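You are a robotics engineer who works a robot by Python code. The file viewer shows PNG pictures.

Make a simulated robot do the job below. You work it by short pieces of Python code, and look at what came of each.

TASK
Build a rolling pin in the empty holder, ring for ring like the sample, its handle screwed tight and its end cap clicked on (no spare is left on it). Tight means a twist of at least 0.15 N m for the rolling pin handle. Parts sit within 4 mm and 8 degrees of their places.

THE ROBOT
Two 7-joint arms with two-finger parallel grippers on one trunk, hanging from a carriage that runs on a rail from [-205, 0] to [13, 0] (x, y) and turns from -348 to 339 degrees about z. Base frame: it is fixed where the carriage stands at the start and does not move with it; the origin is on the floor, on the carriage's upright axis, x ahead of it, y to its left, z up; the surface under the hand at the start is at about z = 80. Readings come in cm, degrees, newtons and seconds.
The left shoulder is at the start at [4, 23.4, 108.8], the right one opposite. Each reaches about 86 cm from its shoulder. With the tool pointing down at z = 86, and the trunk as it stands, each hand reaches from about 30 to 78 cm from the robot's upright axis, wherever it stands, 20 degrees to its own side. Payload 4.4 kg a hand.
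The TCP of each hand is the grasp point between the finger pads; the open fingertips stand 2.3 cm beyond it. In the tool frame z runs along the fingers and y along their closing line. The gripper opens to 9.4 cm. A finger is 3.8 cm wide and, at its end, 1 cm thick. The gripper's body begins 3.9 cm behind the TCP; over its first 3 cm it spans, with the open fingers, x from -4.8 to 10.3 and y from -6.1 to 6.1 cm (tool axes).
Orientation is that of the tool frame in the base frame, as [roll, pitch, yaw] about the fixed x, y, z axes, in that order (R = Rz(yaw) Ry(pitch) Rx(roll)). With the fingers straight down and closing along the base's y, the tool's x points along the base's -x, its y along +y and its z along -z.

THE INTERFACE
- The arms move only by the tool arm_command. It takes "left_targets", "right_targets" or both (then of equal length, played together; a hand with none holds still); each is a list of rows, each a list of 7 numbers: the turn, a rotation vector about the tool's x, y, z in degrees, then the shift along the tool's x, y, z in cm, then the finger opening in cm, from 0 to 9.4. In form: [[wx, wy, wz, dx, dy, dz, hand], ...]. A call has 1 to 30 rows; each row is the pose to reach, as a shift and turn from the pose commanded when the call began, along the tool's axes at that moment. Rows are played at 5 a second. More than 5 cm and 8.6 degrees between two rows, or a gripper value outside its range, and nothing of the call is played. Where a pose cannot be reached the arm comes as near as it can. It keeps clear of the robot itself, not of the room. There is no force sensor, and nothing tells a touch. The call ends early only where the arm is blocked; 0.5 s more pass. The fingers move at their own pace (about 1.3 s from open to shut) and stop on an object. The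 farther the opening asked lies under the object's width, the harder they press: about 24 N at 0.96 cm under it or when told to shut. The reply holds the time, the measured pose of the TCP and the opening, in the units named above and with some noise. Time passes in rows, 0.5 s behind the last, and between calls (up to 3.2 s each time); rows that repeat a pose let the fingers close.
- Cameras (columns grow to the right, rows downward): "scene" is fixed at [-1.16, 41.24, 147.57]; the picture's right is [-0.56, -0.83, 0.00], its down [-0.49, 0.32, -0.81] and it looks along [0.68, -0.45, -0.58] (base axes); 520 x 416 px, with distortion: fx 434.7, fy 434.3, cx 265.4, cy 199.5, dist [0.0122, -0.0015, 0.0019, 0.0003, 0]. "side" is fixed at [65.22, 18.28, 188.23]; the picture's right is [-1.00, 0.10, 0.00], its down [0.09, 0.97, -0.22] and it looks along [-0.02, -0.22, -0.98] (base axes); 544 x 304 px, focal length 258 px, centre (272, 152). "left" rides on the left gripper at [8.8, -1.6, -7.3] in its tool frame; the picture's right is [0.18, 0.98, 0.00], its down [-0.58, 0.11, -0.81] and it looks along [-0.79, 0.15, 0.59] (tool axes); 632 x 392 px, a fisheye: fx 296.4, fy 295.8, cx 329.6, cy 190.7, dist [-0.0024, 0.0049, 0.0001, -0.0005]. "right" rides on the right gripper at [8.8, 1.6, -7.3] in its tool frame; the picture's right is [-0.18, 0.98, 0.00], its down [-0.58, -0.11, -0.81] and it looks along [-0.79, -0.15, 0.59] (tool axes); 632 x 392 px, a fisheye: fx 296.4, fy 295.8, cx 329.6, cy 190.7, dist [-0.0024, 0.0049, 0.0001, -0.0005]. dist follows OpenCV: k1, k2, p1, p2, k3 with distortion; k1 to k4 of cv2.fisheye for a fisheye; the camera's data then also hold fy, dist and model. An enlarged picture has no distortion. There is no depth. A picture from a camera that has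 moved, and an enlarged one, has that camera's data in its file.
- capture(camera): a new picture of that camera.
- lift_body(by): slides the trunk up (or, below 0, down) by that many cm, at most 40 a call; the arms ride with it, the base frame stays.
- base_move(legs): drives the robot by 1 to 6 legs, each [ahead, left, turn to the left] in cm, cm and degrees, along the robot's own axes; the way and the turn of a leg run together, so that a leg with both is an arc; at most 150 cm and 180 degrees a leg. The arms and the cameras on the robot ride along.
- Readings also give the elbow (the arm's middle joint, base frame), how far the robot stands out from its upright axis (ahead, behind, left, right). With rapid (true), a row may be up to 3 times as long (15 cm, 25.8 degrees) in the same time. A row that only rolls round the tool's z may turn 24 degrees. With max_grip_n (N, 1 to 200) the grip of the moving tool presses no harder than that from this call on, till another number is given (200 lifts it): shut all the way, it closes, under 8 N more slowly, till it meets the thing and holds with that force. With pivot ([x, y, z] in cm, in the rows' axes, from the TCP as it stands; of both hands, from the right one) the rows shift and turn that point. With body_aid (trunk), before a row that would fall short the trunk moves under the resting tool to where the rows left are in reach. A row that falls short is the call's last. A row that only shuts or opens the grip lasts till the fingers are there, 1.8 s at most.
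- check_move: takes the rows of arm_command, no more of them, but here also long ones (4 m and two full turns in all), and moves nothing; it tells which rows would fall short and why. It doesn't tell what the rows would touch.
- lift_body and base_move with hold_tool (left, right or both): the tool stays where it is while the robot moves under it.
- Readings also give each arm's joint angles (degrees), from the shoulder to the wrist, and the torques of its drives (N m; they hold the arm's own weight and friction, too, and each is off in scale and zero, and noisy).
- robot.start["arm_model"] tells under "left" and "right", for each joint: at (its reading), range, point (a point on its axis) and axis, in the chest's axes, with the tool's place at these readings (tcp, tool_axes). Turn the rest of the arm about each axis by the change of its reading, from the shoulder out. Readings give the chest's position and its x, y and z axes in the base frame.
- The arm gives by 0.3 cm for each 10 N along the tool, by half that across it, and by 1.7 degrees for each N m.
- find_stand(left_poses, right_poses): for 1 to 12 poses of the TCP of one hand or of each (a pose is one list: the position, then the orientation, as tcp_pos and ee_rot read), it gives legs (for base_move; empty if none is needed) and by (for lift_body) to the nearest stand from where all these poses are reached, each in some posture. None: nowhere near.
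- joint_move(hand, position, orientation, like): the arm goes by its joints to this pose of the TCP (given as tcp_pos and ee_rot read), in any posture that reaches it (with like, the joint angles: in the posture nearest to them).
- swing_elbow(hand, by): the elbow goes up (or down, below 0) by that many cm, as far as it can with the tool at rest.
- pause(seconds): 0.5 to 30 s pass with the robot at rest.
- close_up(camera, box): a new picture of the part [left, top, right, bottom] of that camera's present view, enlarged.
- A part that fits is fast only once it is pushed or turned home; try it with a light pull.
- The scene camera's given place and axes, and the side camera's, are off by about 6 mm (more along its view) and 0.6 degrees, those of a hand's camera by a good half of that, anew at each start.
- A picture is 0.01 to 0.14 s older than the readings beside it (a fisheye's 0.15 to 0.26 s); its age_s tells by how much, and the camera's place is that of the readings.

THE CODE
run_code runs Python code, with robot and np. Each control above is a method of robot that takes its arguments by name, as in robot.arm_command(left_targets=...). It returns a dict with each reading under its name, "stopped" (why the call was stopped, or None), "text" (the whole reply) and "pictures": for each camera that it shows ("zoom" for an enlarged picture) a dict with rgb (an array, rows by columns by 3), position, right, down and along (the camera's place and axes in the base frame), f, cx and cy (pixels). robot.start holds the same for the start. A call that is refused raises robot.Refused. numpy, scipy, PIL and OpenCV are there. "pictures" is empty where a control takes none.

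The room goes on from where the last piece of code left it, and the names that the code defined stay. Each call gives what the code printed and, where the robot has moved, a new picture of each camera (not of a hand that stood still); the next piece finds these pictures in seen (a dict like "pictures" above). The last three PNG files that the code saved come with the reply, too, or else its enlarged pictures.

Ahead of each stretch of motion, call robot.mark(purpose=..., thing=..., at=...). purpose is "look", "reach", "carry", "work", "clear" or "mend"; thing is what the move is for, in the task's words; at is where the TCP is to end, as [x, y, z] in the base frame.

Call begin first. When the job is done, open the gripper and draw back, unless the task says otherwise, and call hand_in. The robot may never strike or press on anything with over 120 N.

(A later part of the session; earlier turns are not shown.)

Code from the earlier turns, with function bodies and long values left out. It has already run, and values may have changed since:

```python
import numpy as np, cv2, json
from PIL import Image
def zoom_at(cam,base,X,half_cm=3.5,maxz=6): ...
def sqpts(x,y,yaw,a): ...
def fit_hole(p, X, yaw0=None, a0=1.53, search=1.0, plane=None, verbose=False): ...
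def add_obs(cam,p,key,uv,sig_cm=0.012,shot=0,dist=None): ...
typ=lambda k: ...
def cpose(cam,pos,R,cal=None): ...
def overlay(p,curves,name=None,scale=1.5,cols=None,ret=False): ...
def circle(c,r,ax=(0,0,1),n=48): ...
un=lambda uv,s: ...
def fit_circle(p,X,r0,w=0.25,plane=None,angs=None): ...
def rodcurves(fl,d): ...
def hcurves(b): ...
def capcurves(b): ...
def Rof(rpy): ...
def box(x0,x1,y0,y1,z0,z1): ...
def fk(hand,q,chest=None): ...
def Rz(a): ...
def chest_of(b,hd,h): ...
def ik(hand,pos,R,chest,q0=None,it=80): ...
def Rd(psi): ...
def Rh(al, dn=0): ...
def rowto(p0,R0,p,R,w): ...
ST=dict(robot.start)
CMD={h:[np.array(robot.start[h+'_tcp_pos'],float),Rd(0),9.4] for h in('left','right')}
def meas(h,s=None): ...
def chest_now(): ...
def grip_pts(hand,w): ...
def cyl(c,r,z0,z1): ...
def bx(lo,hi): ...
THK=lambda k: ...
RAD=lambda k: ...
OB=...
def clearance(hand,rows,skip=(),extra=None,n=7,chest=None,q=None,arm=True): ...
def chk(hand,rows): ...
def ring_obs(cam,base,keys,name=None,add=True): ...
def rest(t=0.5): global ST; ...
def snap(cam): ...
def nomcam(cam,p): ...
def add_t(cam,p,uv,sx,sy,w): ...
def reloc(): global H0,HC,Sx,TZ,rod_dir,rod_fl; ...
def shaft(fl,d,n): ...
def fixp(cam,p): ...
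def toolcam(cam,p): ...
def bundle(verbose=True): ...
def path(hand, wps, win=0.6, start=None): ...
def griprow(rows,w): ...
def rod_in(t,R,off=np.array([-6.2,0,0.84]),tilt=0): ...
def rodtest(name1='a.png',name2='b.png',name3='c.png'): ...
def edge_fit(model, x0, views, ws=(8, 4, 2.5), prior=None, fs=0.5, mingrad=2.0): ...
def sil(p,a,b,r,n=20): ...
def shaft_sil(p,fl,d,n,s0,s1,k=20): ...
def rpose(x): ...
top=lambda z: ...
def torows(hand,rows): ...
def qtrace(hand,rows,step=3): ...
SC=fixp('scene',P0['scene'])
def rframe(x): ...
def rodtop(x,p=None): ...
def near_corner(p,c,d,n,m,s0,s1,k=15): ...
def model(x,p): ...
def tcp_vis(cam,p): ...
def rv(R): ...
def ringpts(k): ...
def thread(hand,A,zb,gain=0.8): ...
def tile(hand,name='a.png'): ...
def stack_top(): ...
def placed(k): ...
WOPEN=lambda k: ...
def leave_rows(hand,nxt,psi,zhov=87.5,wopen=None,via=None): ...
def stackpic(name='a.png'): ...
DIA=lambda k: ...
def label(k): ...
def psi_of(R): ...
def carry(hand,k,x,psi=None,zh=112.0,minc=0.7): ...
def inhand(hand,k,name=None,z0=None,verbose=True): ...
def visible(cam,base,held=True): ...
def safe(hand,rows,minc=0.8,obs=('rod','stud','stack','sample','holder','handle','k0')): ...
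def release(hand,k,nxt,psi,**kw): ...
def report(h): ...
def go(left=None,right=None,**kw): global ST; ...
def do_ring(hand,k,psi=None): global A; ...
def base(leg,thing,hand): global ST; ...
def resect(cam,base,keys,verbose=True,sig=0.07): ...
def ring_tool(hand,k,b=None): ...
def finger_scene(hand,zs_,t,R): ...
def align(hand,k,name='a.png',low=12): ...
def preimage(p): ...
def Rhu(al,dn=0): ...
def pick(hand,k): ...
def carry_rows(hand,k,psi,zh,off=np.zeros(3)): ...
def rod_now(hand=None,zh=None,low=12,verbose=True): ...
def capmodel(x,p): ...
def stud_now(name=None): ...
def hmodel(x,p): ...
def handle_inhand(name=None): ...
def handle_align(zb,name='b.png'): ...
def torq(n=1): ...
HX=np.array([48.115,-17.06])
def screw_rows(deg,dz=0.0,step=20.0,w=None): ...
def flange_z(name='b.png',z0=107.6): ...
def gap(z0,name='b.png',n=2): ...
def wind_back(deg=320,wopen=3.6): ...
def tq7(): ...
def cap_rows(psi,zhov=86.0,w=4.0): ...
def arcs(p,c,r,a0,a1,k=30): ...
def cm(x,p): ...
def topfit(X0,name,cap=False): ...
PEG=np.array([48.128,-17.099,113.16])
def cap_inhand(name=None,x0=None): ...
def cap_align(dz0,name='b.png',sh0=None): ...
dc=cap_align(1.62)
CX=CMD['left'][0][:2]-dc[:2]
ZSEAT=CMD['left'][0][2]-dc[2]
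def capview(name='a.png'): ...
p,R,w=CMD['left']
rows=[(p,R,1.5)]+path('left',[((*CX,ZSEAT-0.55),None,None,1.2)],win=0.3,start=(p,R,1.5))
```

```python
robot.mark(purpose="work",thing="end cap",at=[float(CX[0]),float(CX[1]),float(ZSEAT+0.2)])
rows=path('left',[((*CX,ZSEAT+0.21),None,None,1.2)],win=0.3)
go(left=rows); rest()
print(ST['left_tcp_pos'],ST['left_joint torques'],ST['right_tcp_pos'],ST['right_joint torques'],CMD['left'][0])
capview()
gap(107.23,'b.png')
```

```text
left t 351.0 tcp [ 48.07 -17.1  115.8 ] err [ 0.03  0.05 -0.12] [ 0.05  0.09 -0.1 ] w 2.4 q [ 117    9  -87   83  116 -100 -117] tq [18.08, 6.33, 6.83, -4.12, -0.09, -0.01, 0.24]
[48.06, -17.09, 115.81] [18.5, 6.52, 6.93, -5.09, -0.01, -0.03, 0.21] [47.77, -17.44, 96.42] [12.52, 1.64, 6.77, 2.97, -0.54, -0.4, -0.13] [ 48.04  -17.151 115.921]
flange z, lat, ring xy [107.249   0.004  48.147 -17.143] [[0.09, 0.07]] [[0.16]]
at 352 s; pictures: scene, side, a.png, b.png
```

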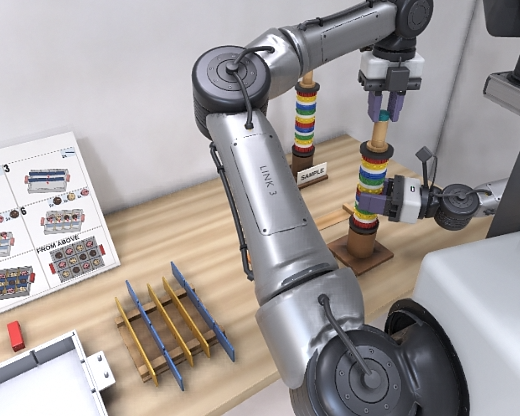

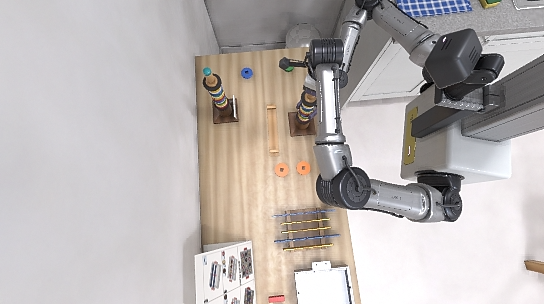

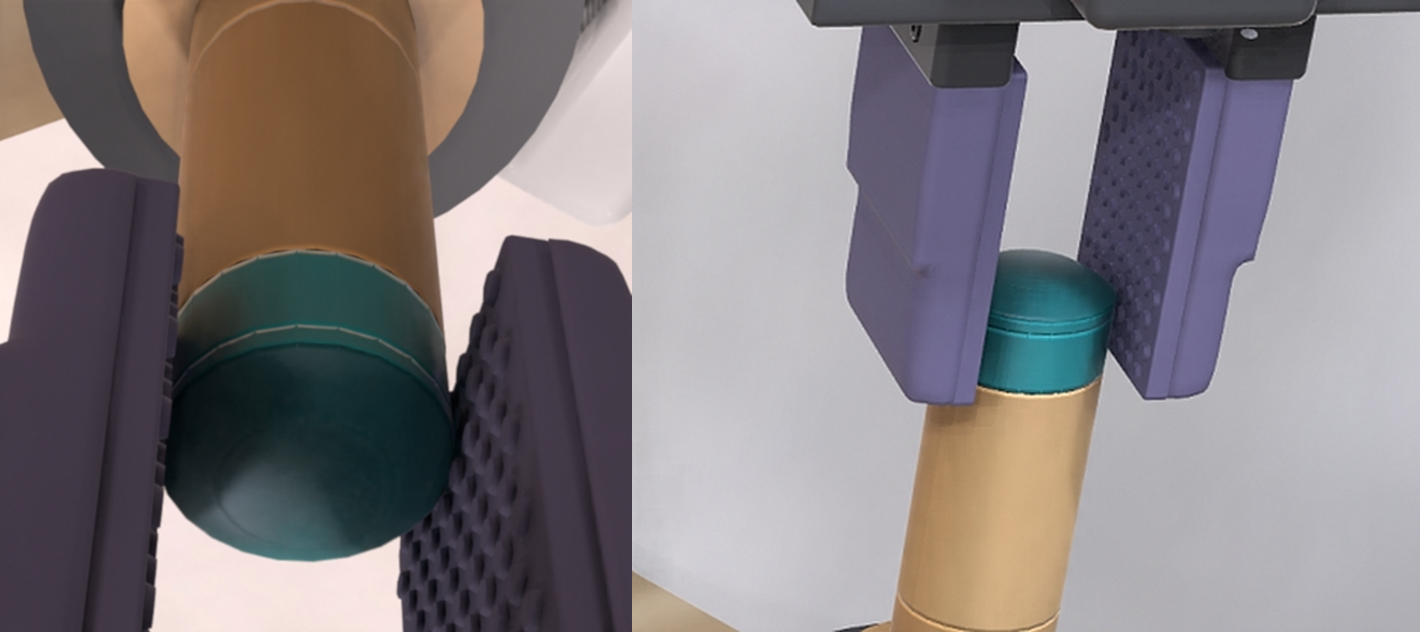

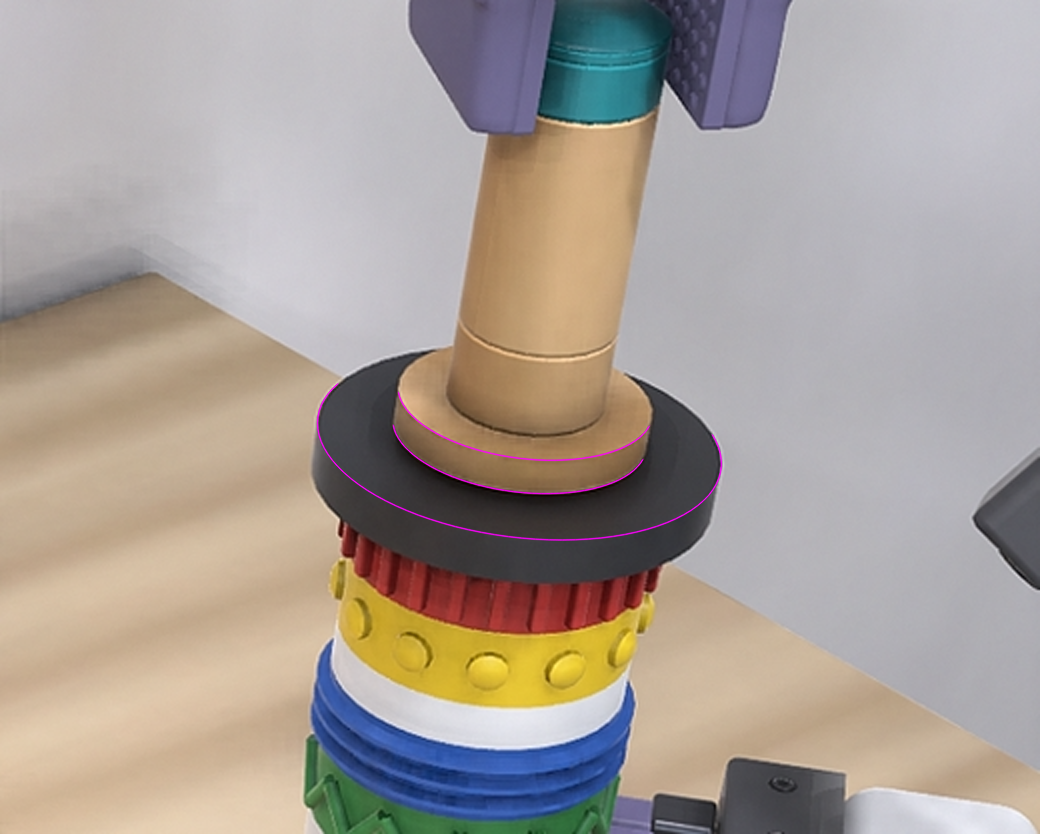

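```python
OB['mhandle']=cyl(HX,1.25,107.2,114.8); OB.pop('cap',None)
pL,RL,_=CMD['left']; pR,RR,_=CMD['right']; print(RR.round(2))
zt=RR[:,2]
rl=[(pL,RL,4.4)]+path('left',[(pL+[0,0.2,3.6],None,None,9),(np.array([46.5,-2,121.]),None,None,16)],win=0.6,start=(pL,RL,4.4))
rr=[(pR,RR,7.6)]+path('right',[(pR-zt*7.0,None,None,9),(np.array([42.5,-30,98.]),None,None,10)],win=0.5,start=(pR,RR,7.6))
clearance('left',rl); chk('left',rl); clearance('right',rr); chk('right',rr); qtrace('right',rr,2)
for i,(p,R,w) in enumerate(rr):
    q=np.vstack(list(grip_pts('right',w).values()))@R.T+p; print(i,p.round(1),round(OB['stack'](q).min(),2))
```

```text
[[ 0.    0.64  0.77]
 [ 0.   -0.77  0.64]
 [ 1.    0.    0.  ]]
11 rows; clear: [('mhandle', (0.83, 'finger', 0)), ('stud', (5.26, 'finger', 0)), ('other', (5.33, 'finger', 0)), ('flange', (5.77, 'finger', 0)), ('rod', (6.51, 'finger', 0)), ('ktop', (6.52, 'finger', 0)), ('stack', (7.32, 'finger', 0))] other (5.33, 'finger', 0)
  q end [ 138.   29. -104.  101.  133.  -93. -126.] elbow [ 41.  30. 133.] ikerr 0.0
check: every row is in reach
12 rows; clear: [('stack', (1.04, 'finger', 1)), ('rod', (2.69, 'finger', 1)), ('counter', (2.82, 'upper', 11)), ('ktop', (3.33, 'cam', 0)), ('k0', (3.9, 'body', 0)), ('holder', (4.47, 'body', 0)), ('flange', (4.53, 'cam', 0))] other (6.0, 'cam', 0)
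  q end [ 62.  71. -78. 131. -72.  -6. -34.] elbow [  5. -61. 102.] ikerr 0.0
check: every row is in reach
   0 [ 47.8 -17.5  96.4] [  82.   48. -103.  128.  -38.  -29.  -66.] 0.0 [ 20. -56. 104.]
   2 [ 46.8 -18.2  96.4] [  82.   50. -103.  130.  -39.  -28.  -65.] 0.0 [ 19. -57. 104.]
   4 [ 44.2 -20.4  96.4] [  81.   56. -103.  134.  -42.  -27.  -64.] 0.0 [ 15. -58. 104.]
   6 [ 42.5 -23.1  96.6] [  79.   62. -101.  136.  -46.  -22.  -61.] 0.0 [ 11. -60. 104.]
   8 [ 42.5 -26.8  97.4] [ 74.  68. -93. 134. -55. -14. -51.] 0.0 [  8. -60. 103.]
   10 [ 42.5 -29.8  98. ] [ 63.  71. -80. 131. -70.  -7. -36.] 0.0 [  5. -61. 102.]
   11 [ 42.5 -30.   98. ] [ 62.  71. -78. 131. -72.  -6. -34.] 0.0 [  5. -61. 102.]
0 [ 47.8 -17.5  96.4] 1.04
1 [ 47.6 -17.6  96.4] 1.04
2 [ 46.8 -18.2  96.4] 1.04
3 [ 45.6 -19.3  96.4] 1.2
4 [ 44.2 -20.4  96.4] 2.01
5 [ 43.  -21.6  96.4] 3.12
6 [ 42.5 -23.1  96.6] 3.9
7 [ 42.4 -25.   97. ] 4.62
8 [ 42.5 -26.8  97.4] 5.68
9 [ 42.5 -28.7  97.7] 6.85
10 [ 42.5 -29.8  98. ] 7.66
11 [ 42.5 -30.   98. ] 7.79
at 352 s; pictures: scene, side
```

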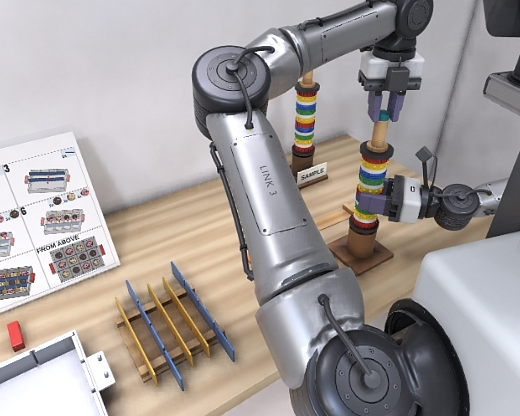

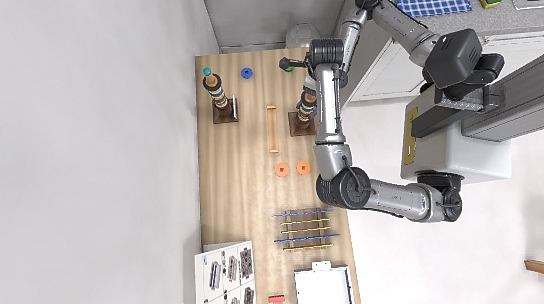

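```python
for end in ([41.5,-26.5,102.],[42,-27,104.],[41,-25.5,100.]):
    rr=[(pR,RR,7.6)]+path('right',[(pR-zt*6.5+[0,0,.8],None,None,9),(np.array(end),None,None,10)],win=0.5,start=(pR,RR,7.6))
    print(end); clearance('right',rr[-3:],n=4); chk('right',rr)
```

```text
[41.5, -26.5, 102.0]
3 rows; clear: [('stack', (5.49, 'finger', 0)), ('ktop', (5.97, 'finger', 0)), ('rod', (7.14, 'finger', 0)), ('flange', (7.47, 'finger', 0))] other (10.47, 'finger', 2)
  q end [ 87.  69. -99. 138. -40. -15. -59.] elbow [  7. -61. 107.] ikerr 0.0
check: every row is in reach
[42, -27, 104.0]
3 rows; clear: [('ktop', (5.19, 'finger', 0)), ('stack', (5.53, 'finger', 0)), ('flange', (6.61, 'finger', 0)), ('rod', (7.18, 'finger', 0))] other (8.76, 'finger', 2)
  q end [  91.   70. -100.  137.  -35.  -13.  -60.] elbow [  7. -61. 108.] ikerr 0.0
check: every row is in reach
[41, -25.5, 100.0]
3 rows; clear: [('stack', (5.25, 'finger', 0)), ('counter', (6.79, 'upper', 0)), ('rod', (6.9, 'finger', 0)), ('ktop', (6.98, 'finger', 0))] other (11.42, 'cam', 0)
  q end [  83.   68. -100.  138.  -43.  -18.  -60.] elbow [  8. -61. 106.] ikerr 0.0
check: every row is in reach
at 352 s; pictures: scene, side
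```

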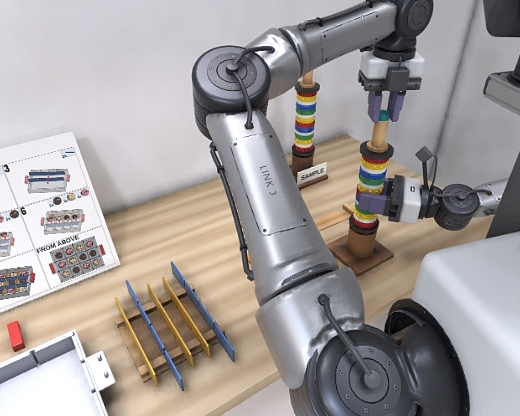

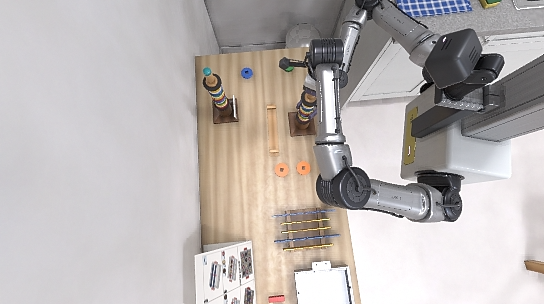

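```python
endR=np.array([41.5,-28.,102.5])
rr=[(pR,RR,7.6)]+path('right',[(pR-zt*6.5+[0,0,.8],None,None,9),(endR,None,None,10)],win=0.5,start=(pR,RR,7.6))
clearance('right',rr,n=5)
# one more standing row so that the fingers are surely open before the hands move
rl2=[rl[0]]+rl; rr2=[rr[0]]+rr
robot.mark(purpose="clear",thing="rolling pin",at=[46.5,-2.0,121.0])
go(left=rl2,right=rr2,max_grip_n=200); rest()
a=zoom_at('scene',SC,np.r_[HX,98],16)['rgb']; s=zoom_at('scene',SC,np.r_[81.0,-26.0,98],16)['rgb']
Image.fromarray(np.hstack([a,s])).resize((1872,750),Image.LANCZOS).save('a.png')
```

```text
12 rows; clear: [('stack', (1.04, 'finger', 1)), ('rod', (2.69, 'finger', 1)), ('ktop', (3.33, 'cam', 0)), ('k0', (3.9, 'body', 0)), ('holder', (4.47, 'body', 0))] other (6.0, 'cam', 0)
  q end [ 85.  72. -96. 137. -43. -11. -56.] elbow [  6. -61. 107.] ikerr 0.0
left t 355.3 tcp [ 46.5   -1.99 120.94] err [ 0.    0.01 -0.06] [-0.  0.  0.] w 4.41 q [ 125   30  -86  101  125 -104 -117] tq [13.64, 0.22, 4.99, -4.54, 0.02, -0.08, 0.18]
right t 355.3 tcp [ 41.38 -28.03 102.51] err [-0.12 -0.03  0.01] [ 0.17 -0.25  0.2 ] w 7.61 q [ 85  72 -96 137 -44 -11 -54] tq [9.43, 1.75, 6.61, 1.97, -0.23, -0.51, -0.04]
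at 356 s; pictures: scene, right, left, side, a.png
```

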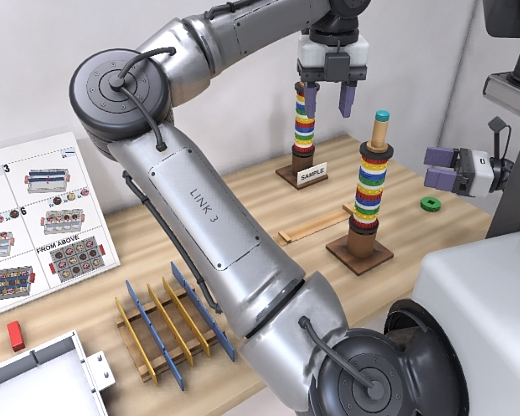

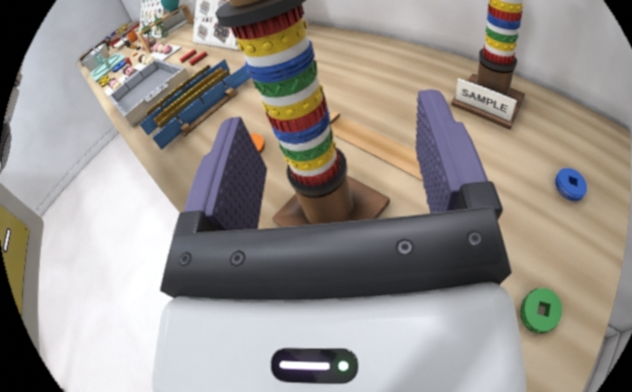

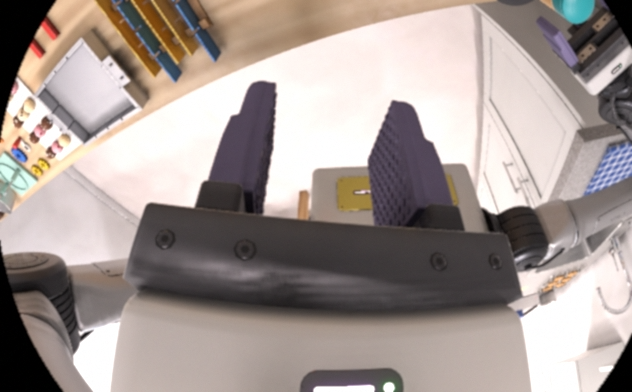

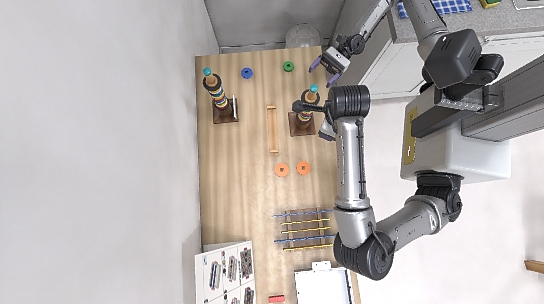

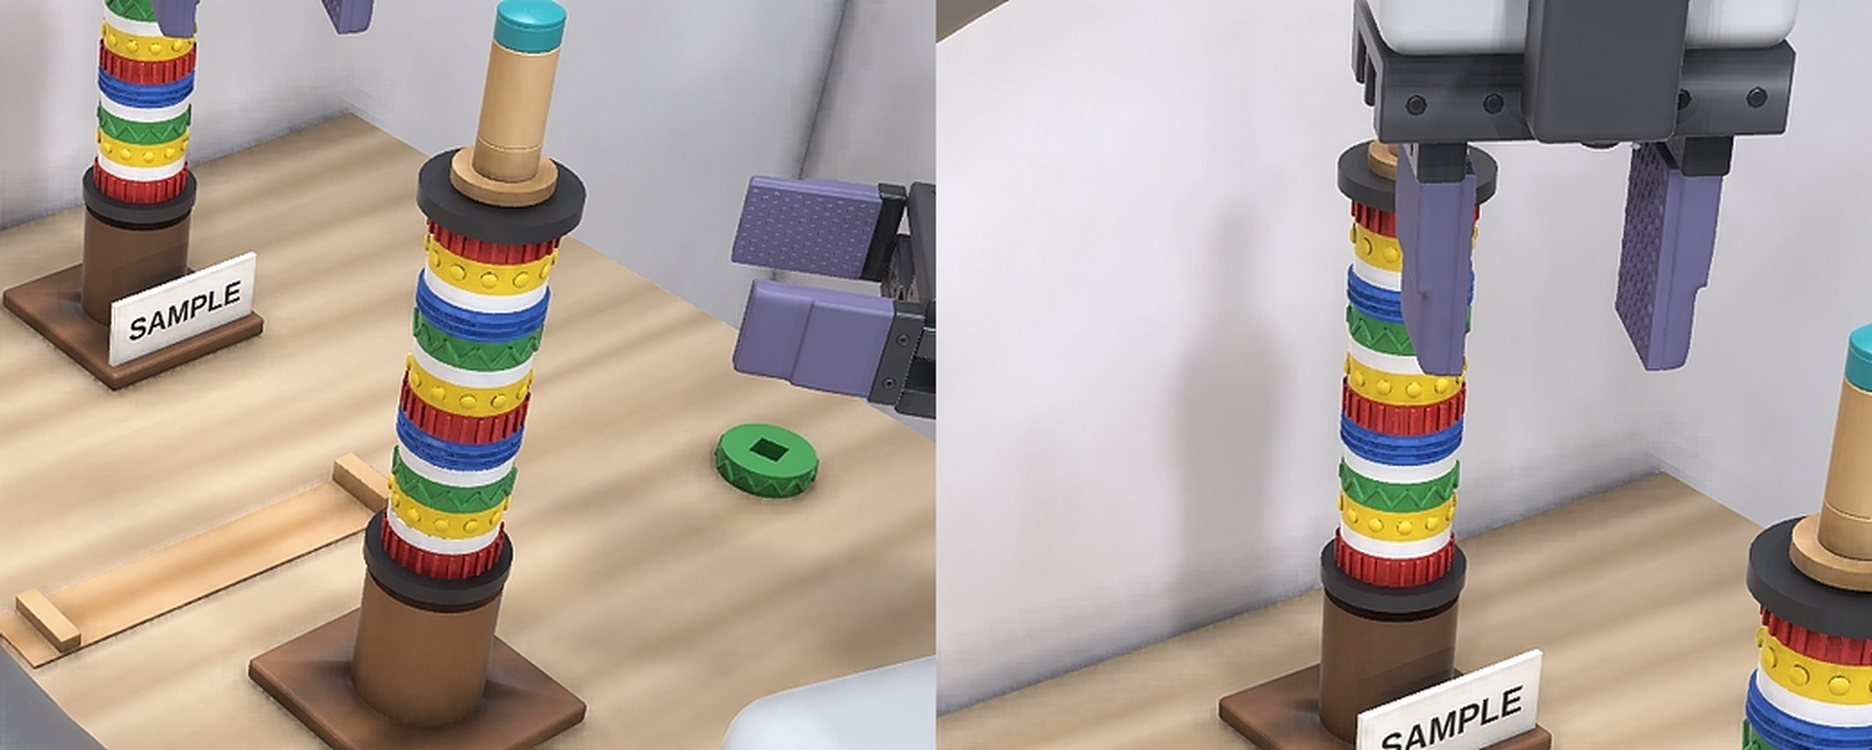

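```python
A,xr,xf,ys=topfit(HX,'a',True)
B=zoom_at('scene',SC,np.r_[PEG[:2],113.4],1.6,maxz=8)['rgb']
Image.fromarray(np.hstack([A,np.array(Image.fromarray(B).resize((A.shape[1],A.shape[0]),Image.LANCZOS))])).save('a.png')
print(ST['left_width'],ST['right_width'])
```

```text
ring [ 48.028 -16.973] [[0.13]] flange [107.256   0.006] [[0.07, 0.06]] shoulder [113.25    0.001] [[0.16, 0.5, 0.45]] xy [ 48.029 -16.973]
4.41 7.61
at 356 s; pictures: a.png
```

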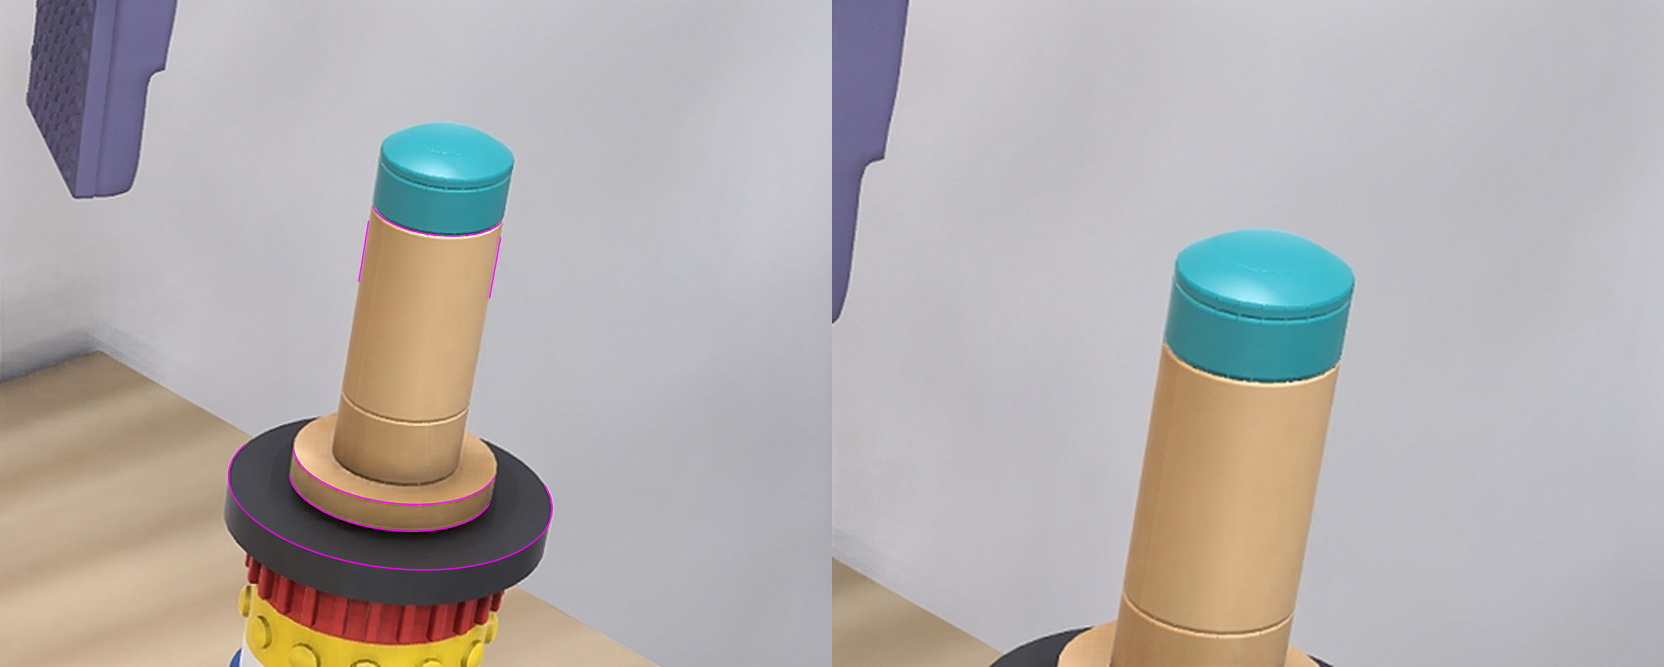

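Request:
hand_in()

```text
Handed in.
```

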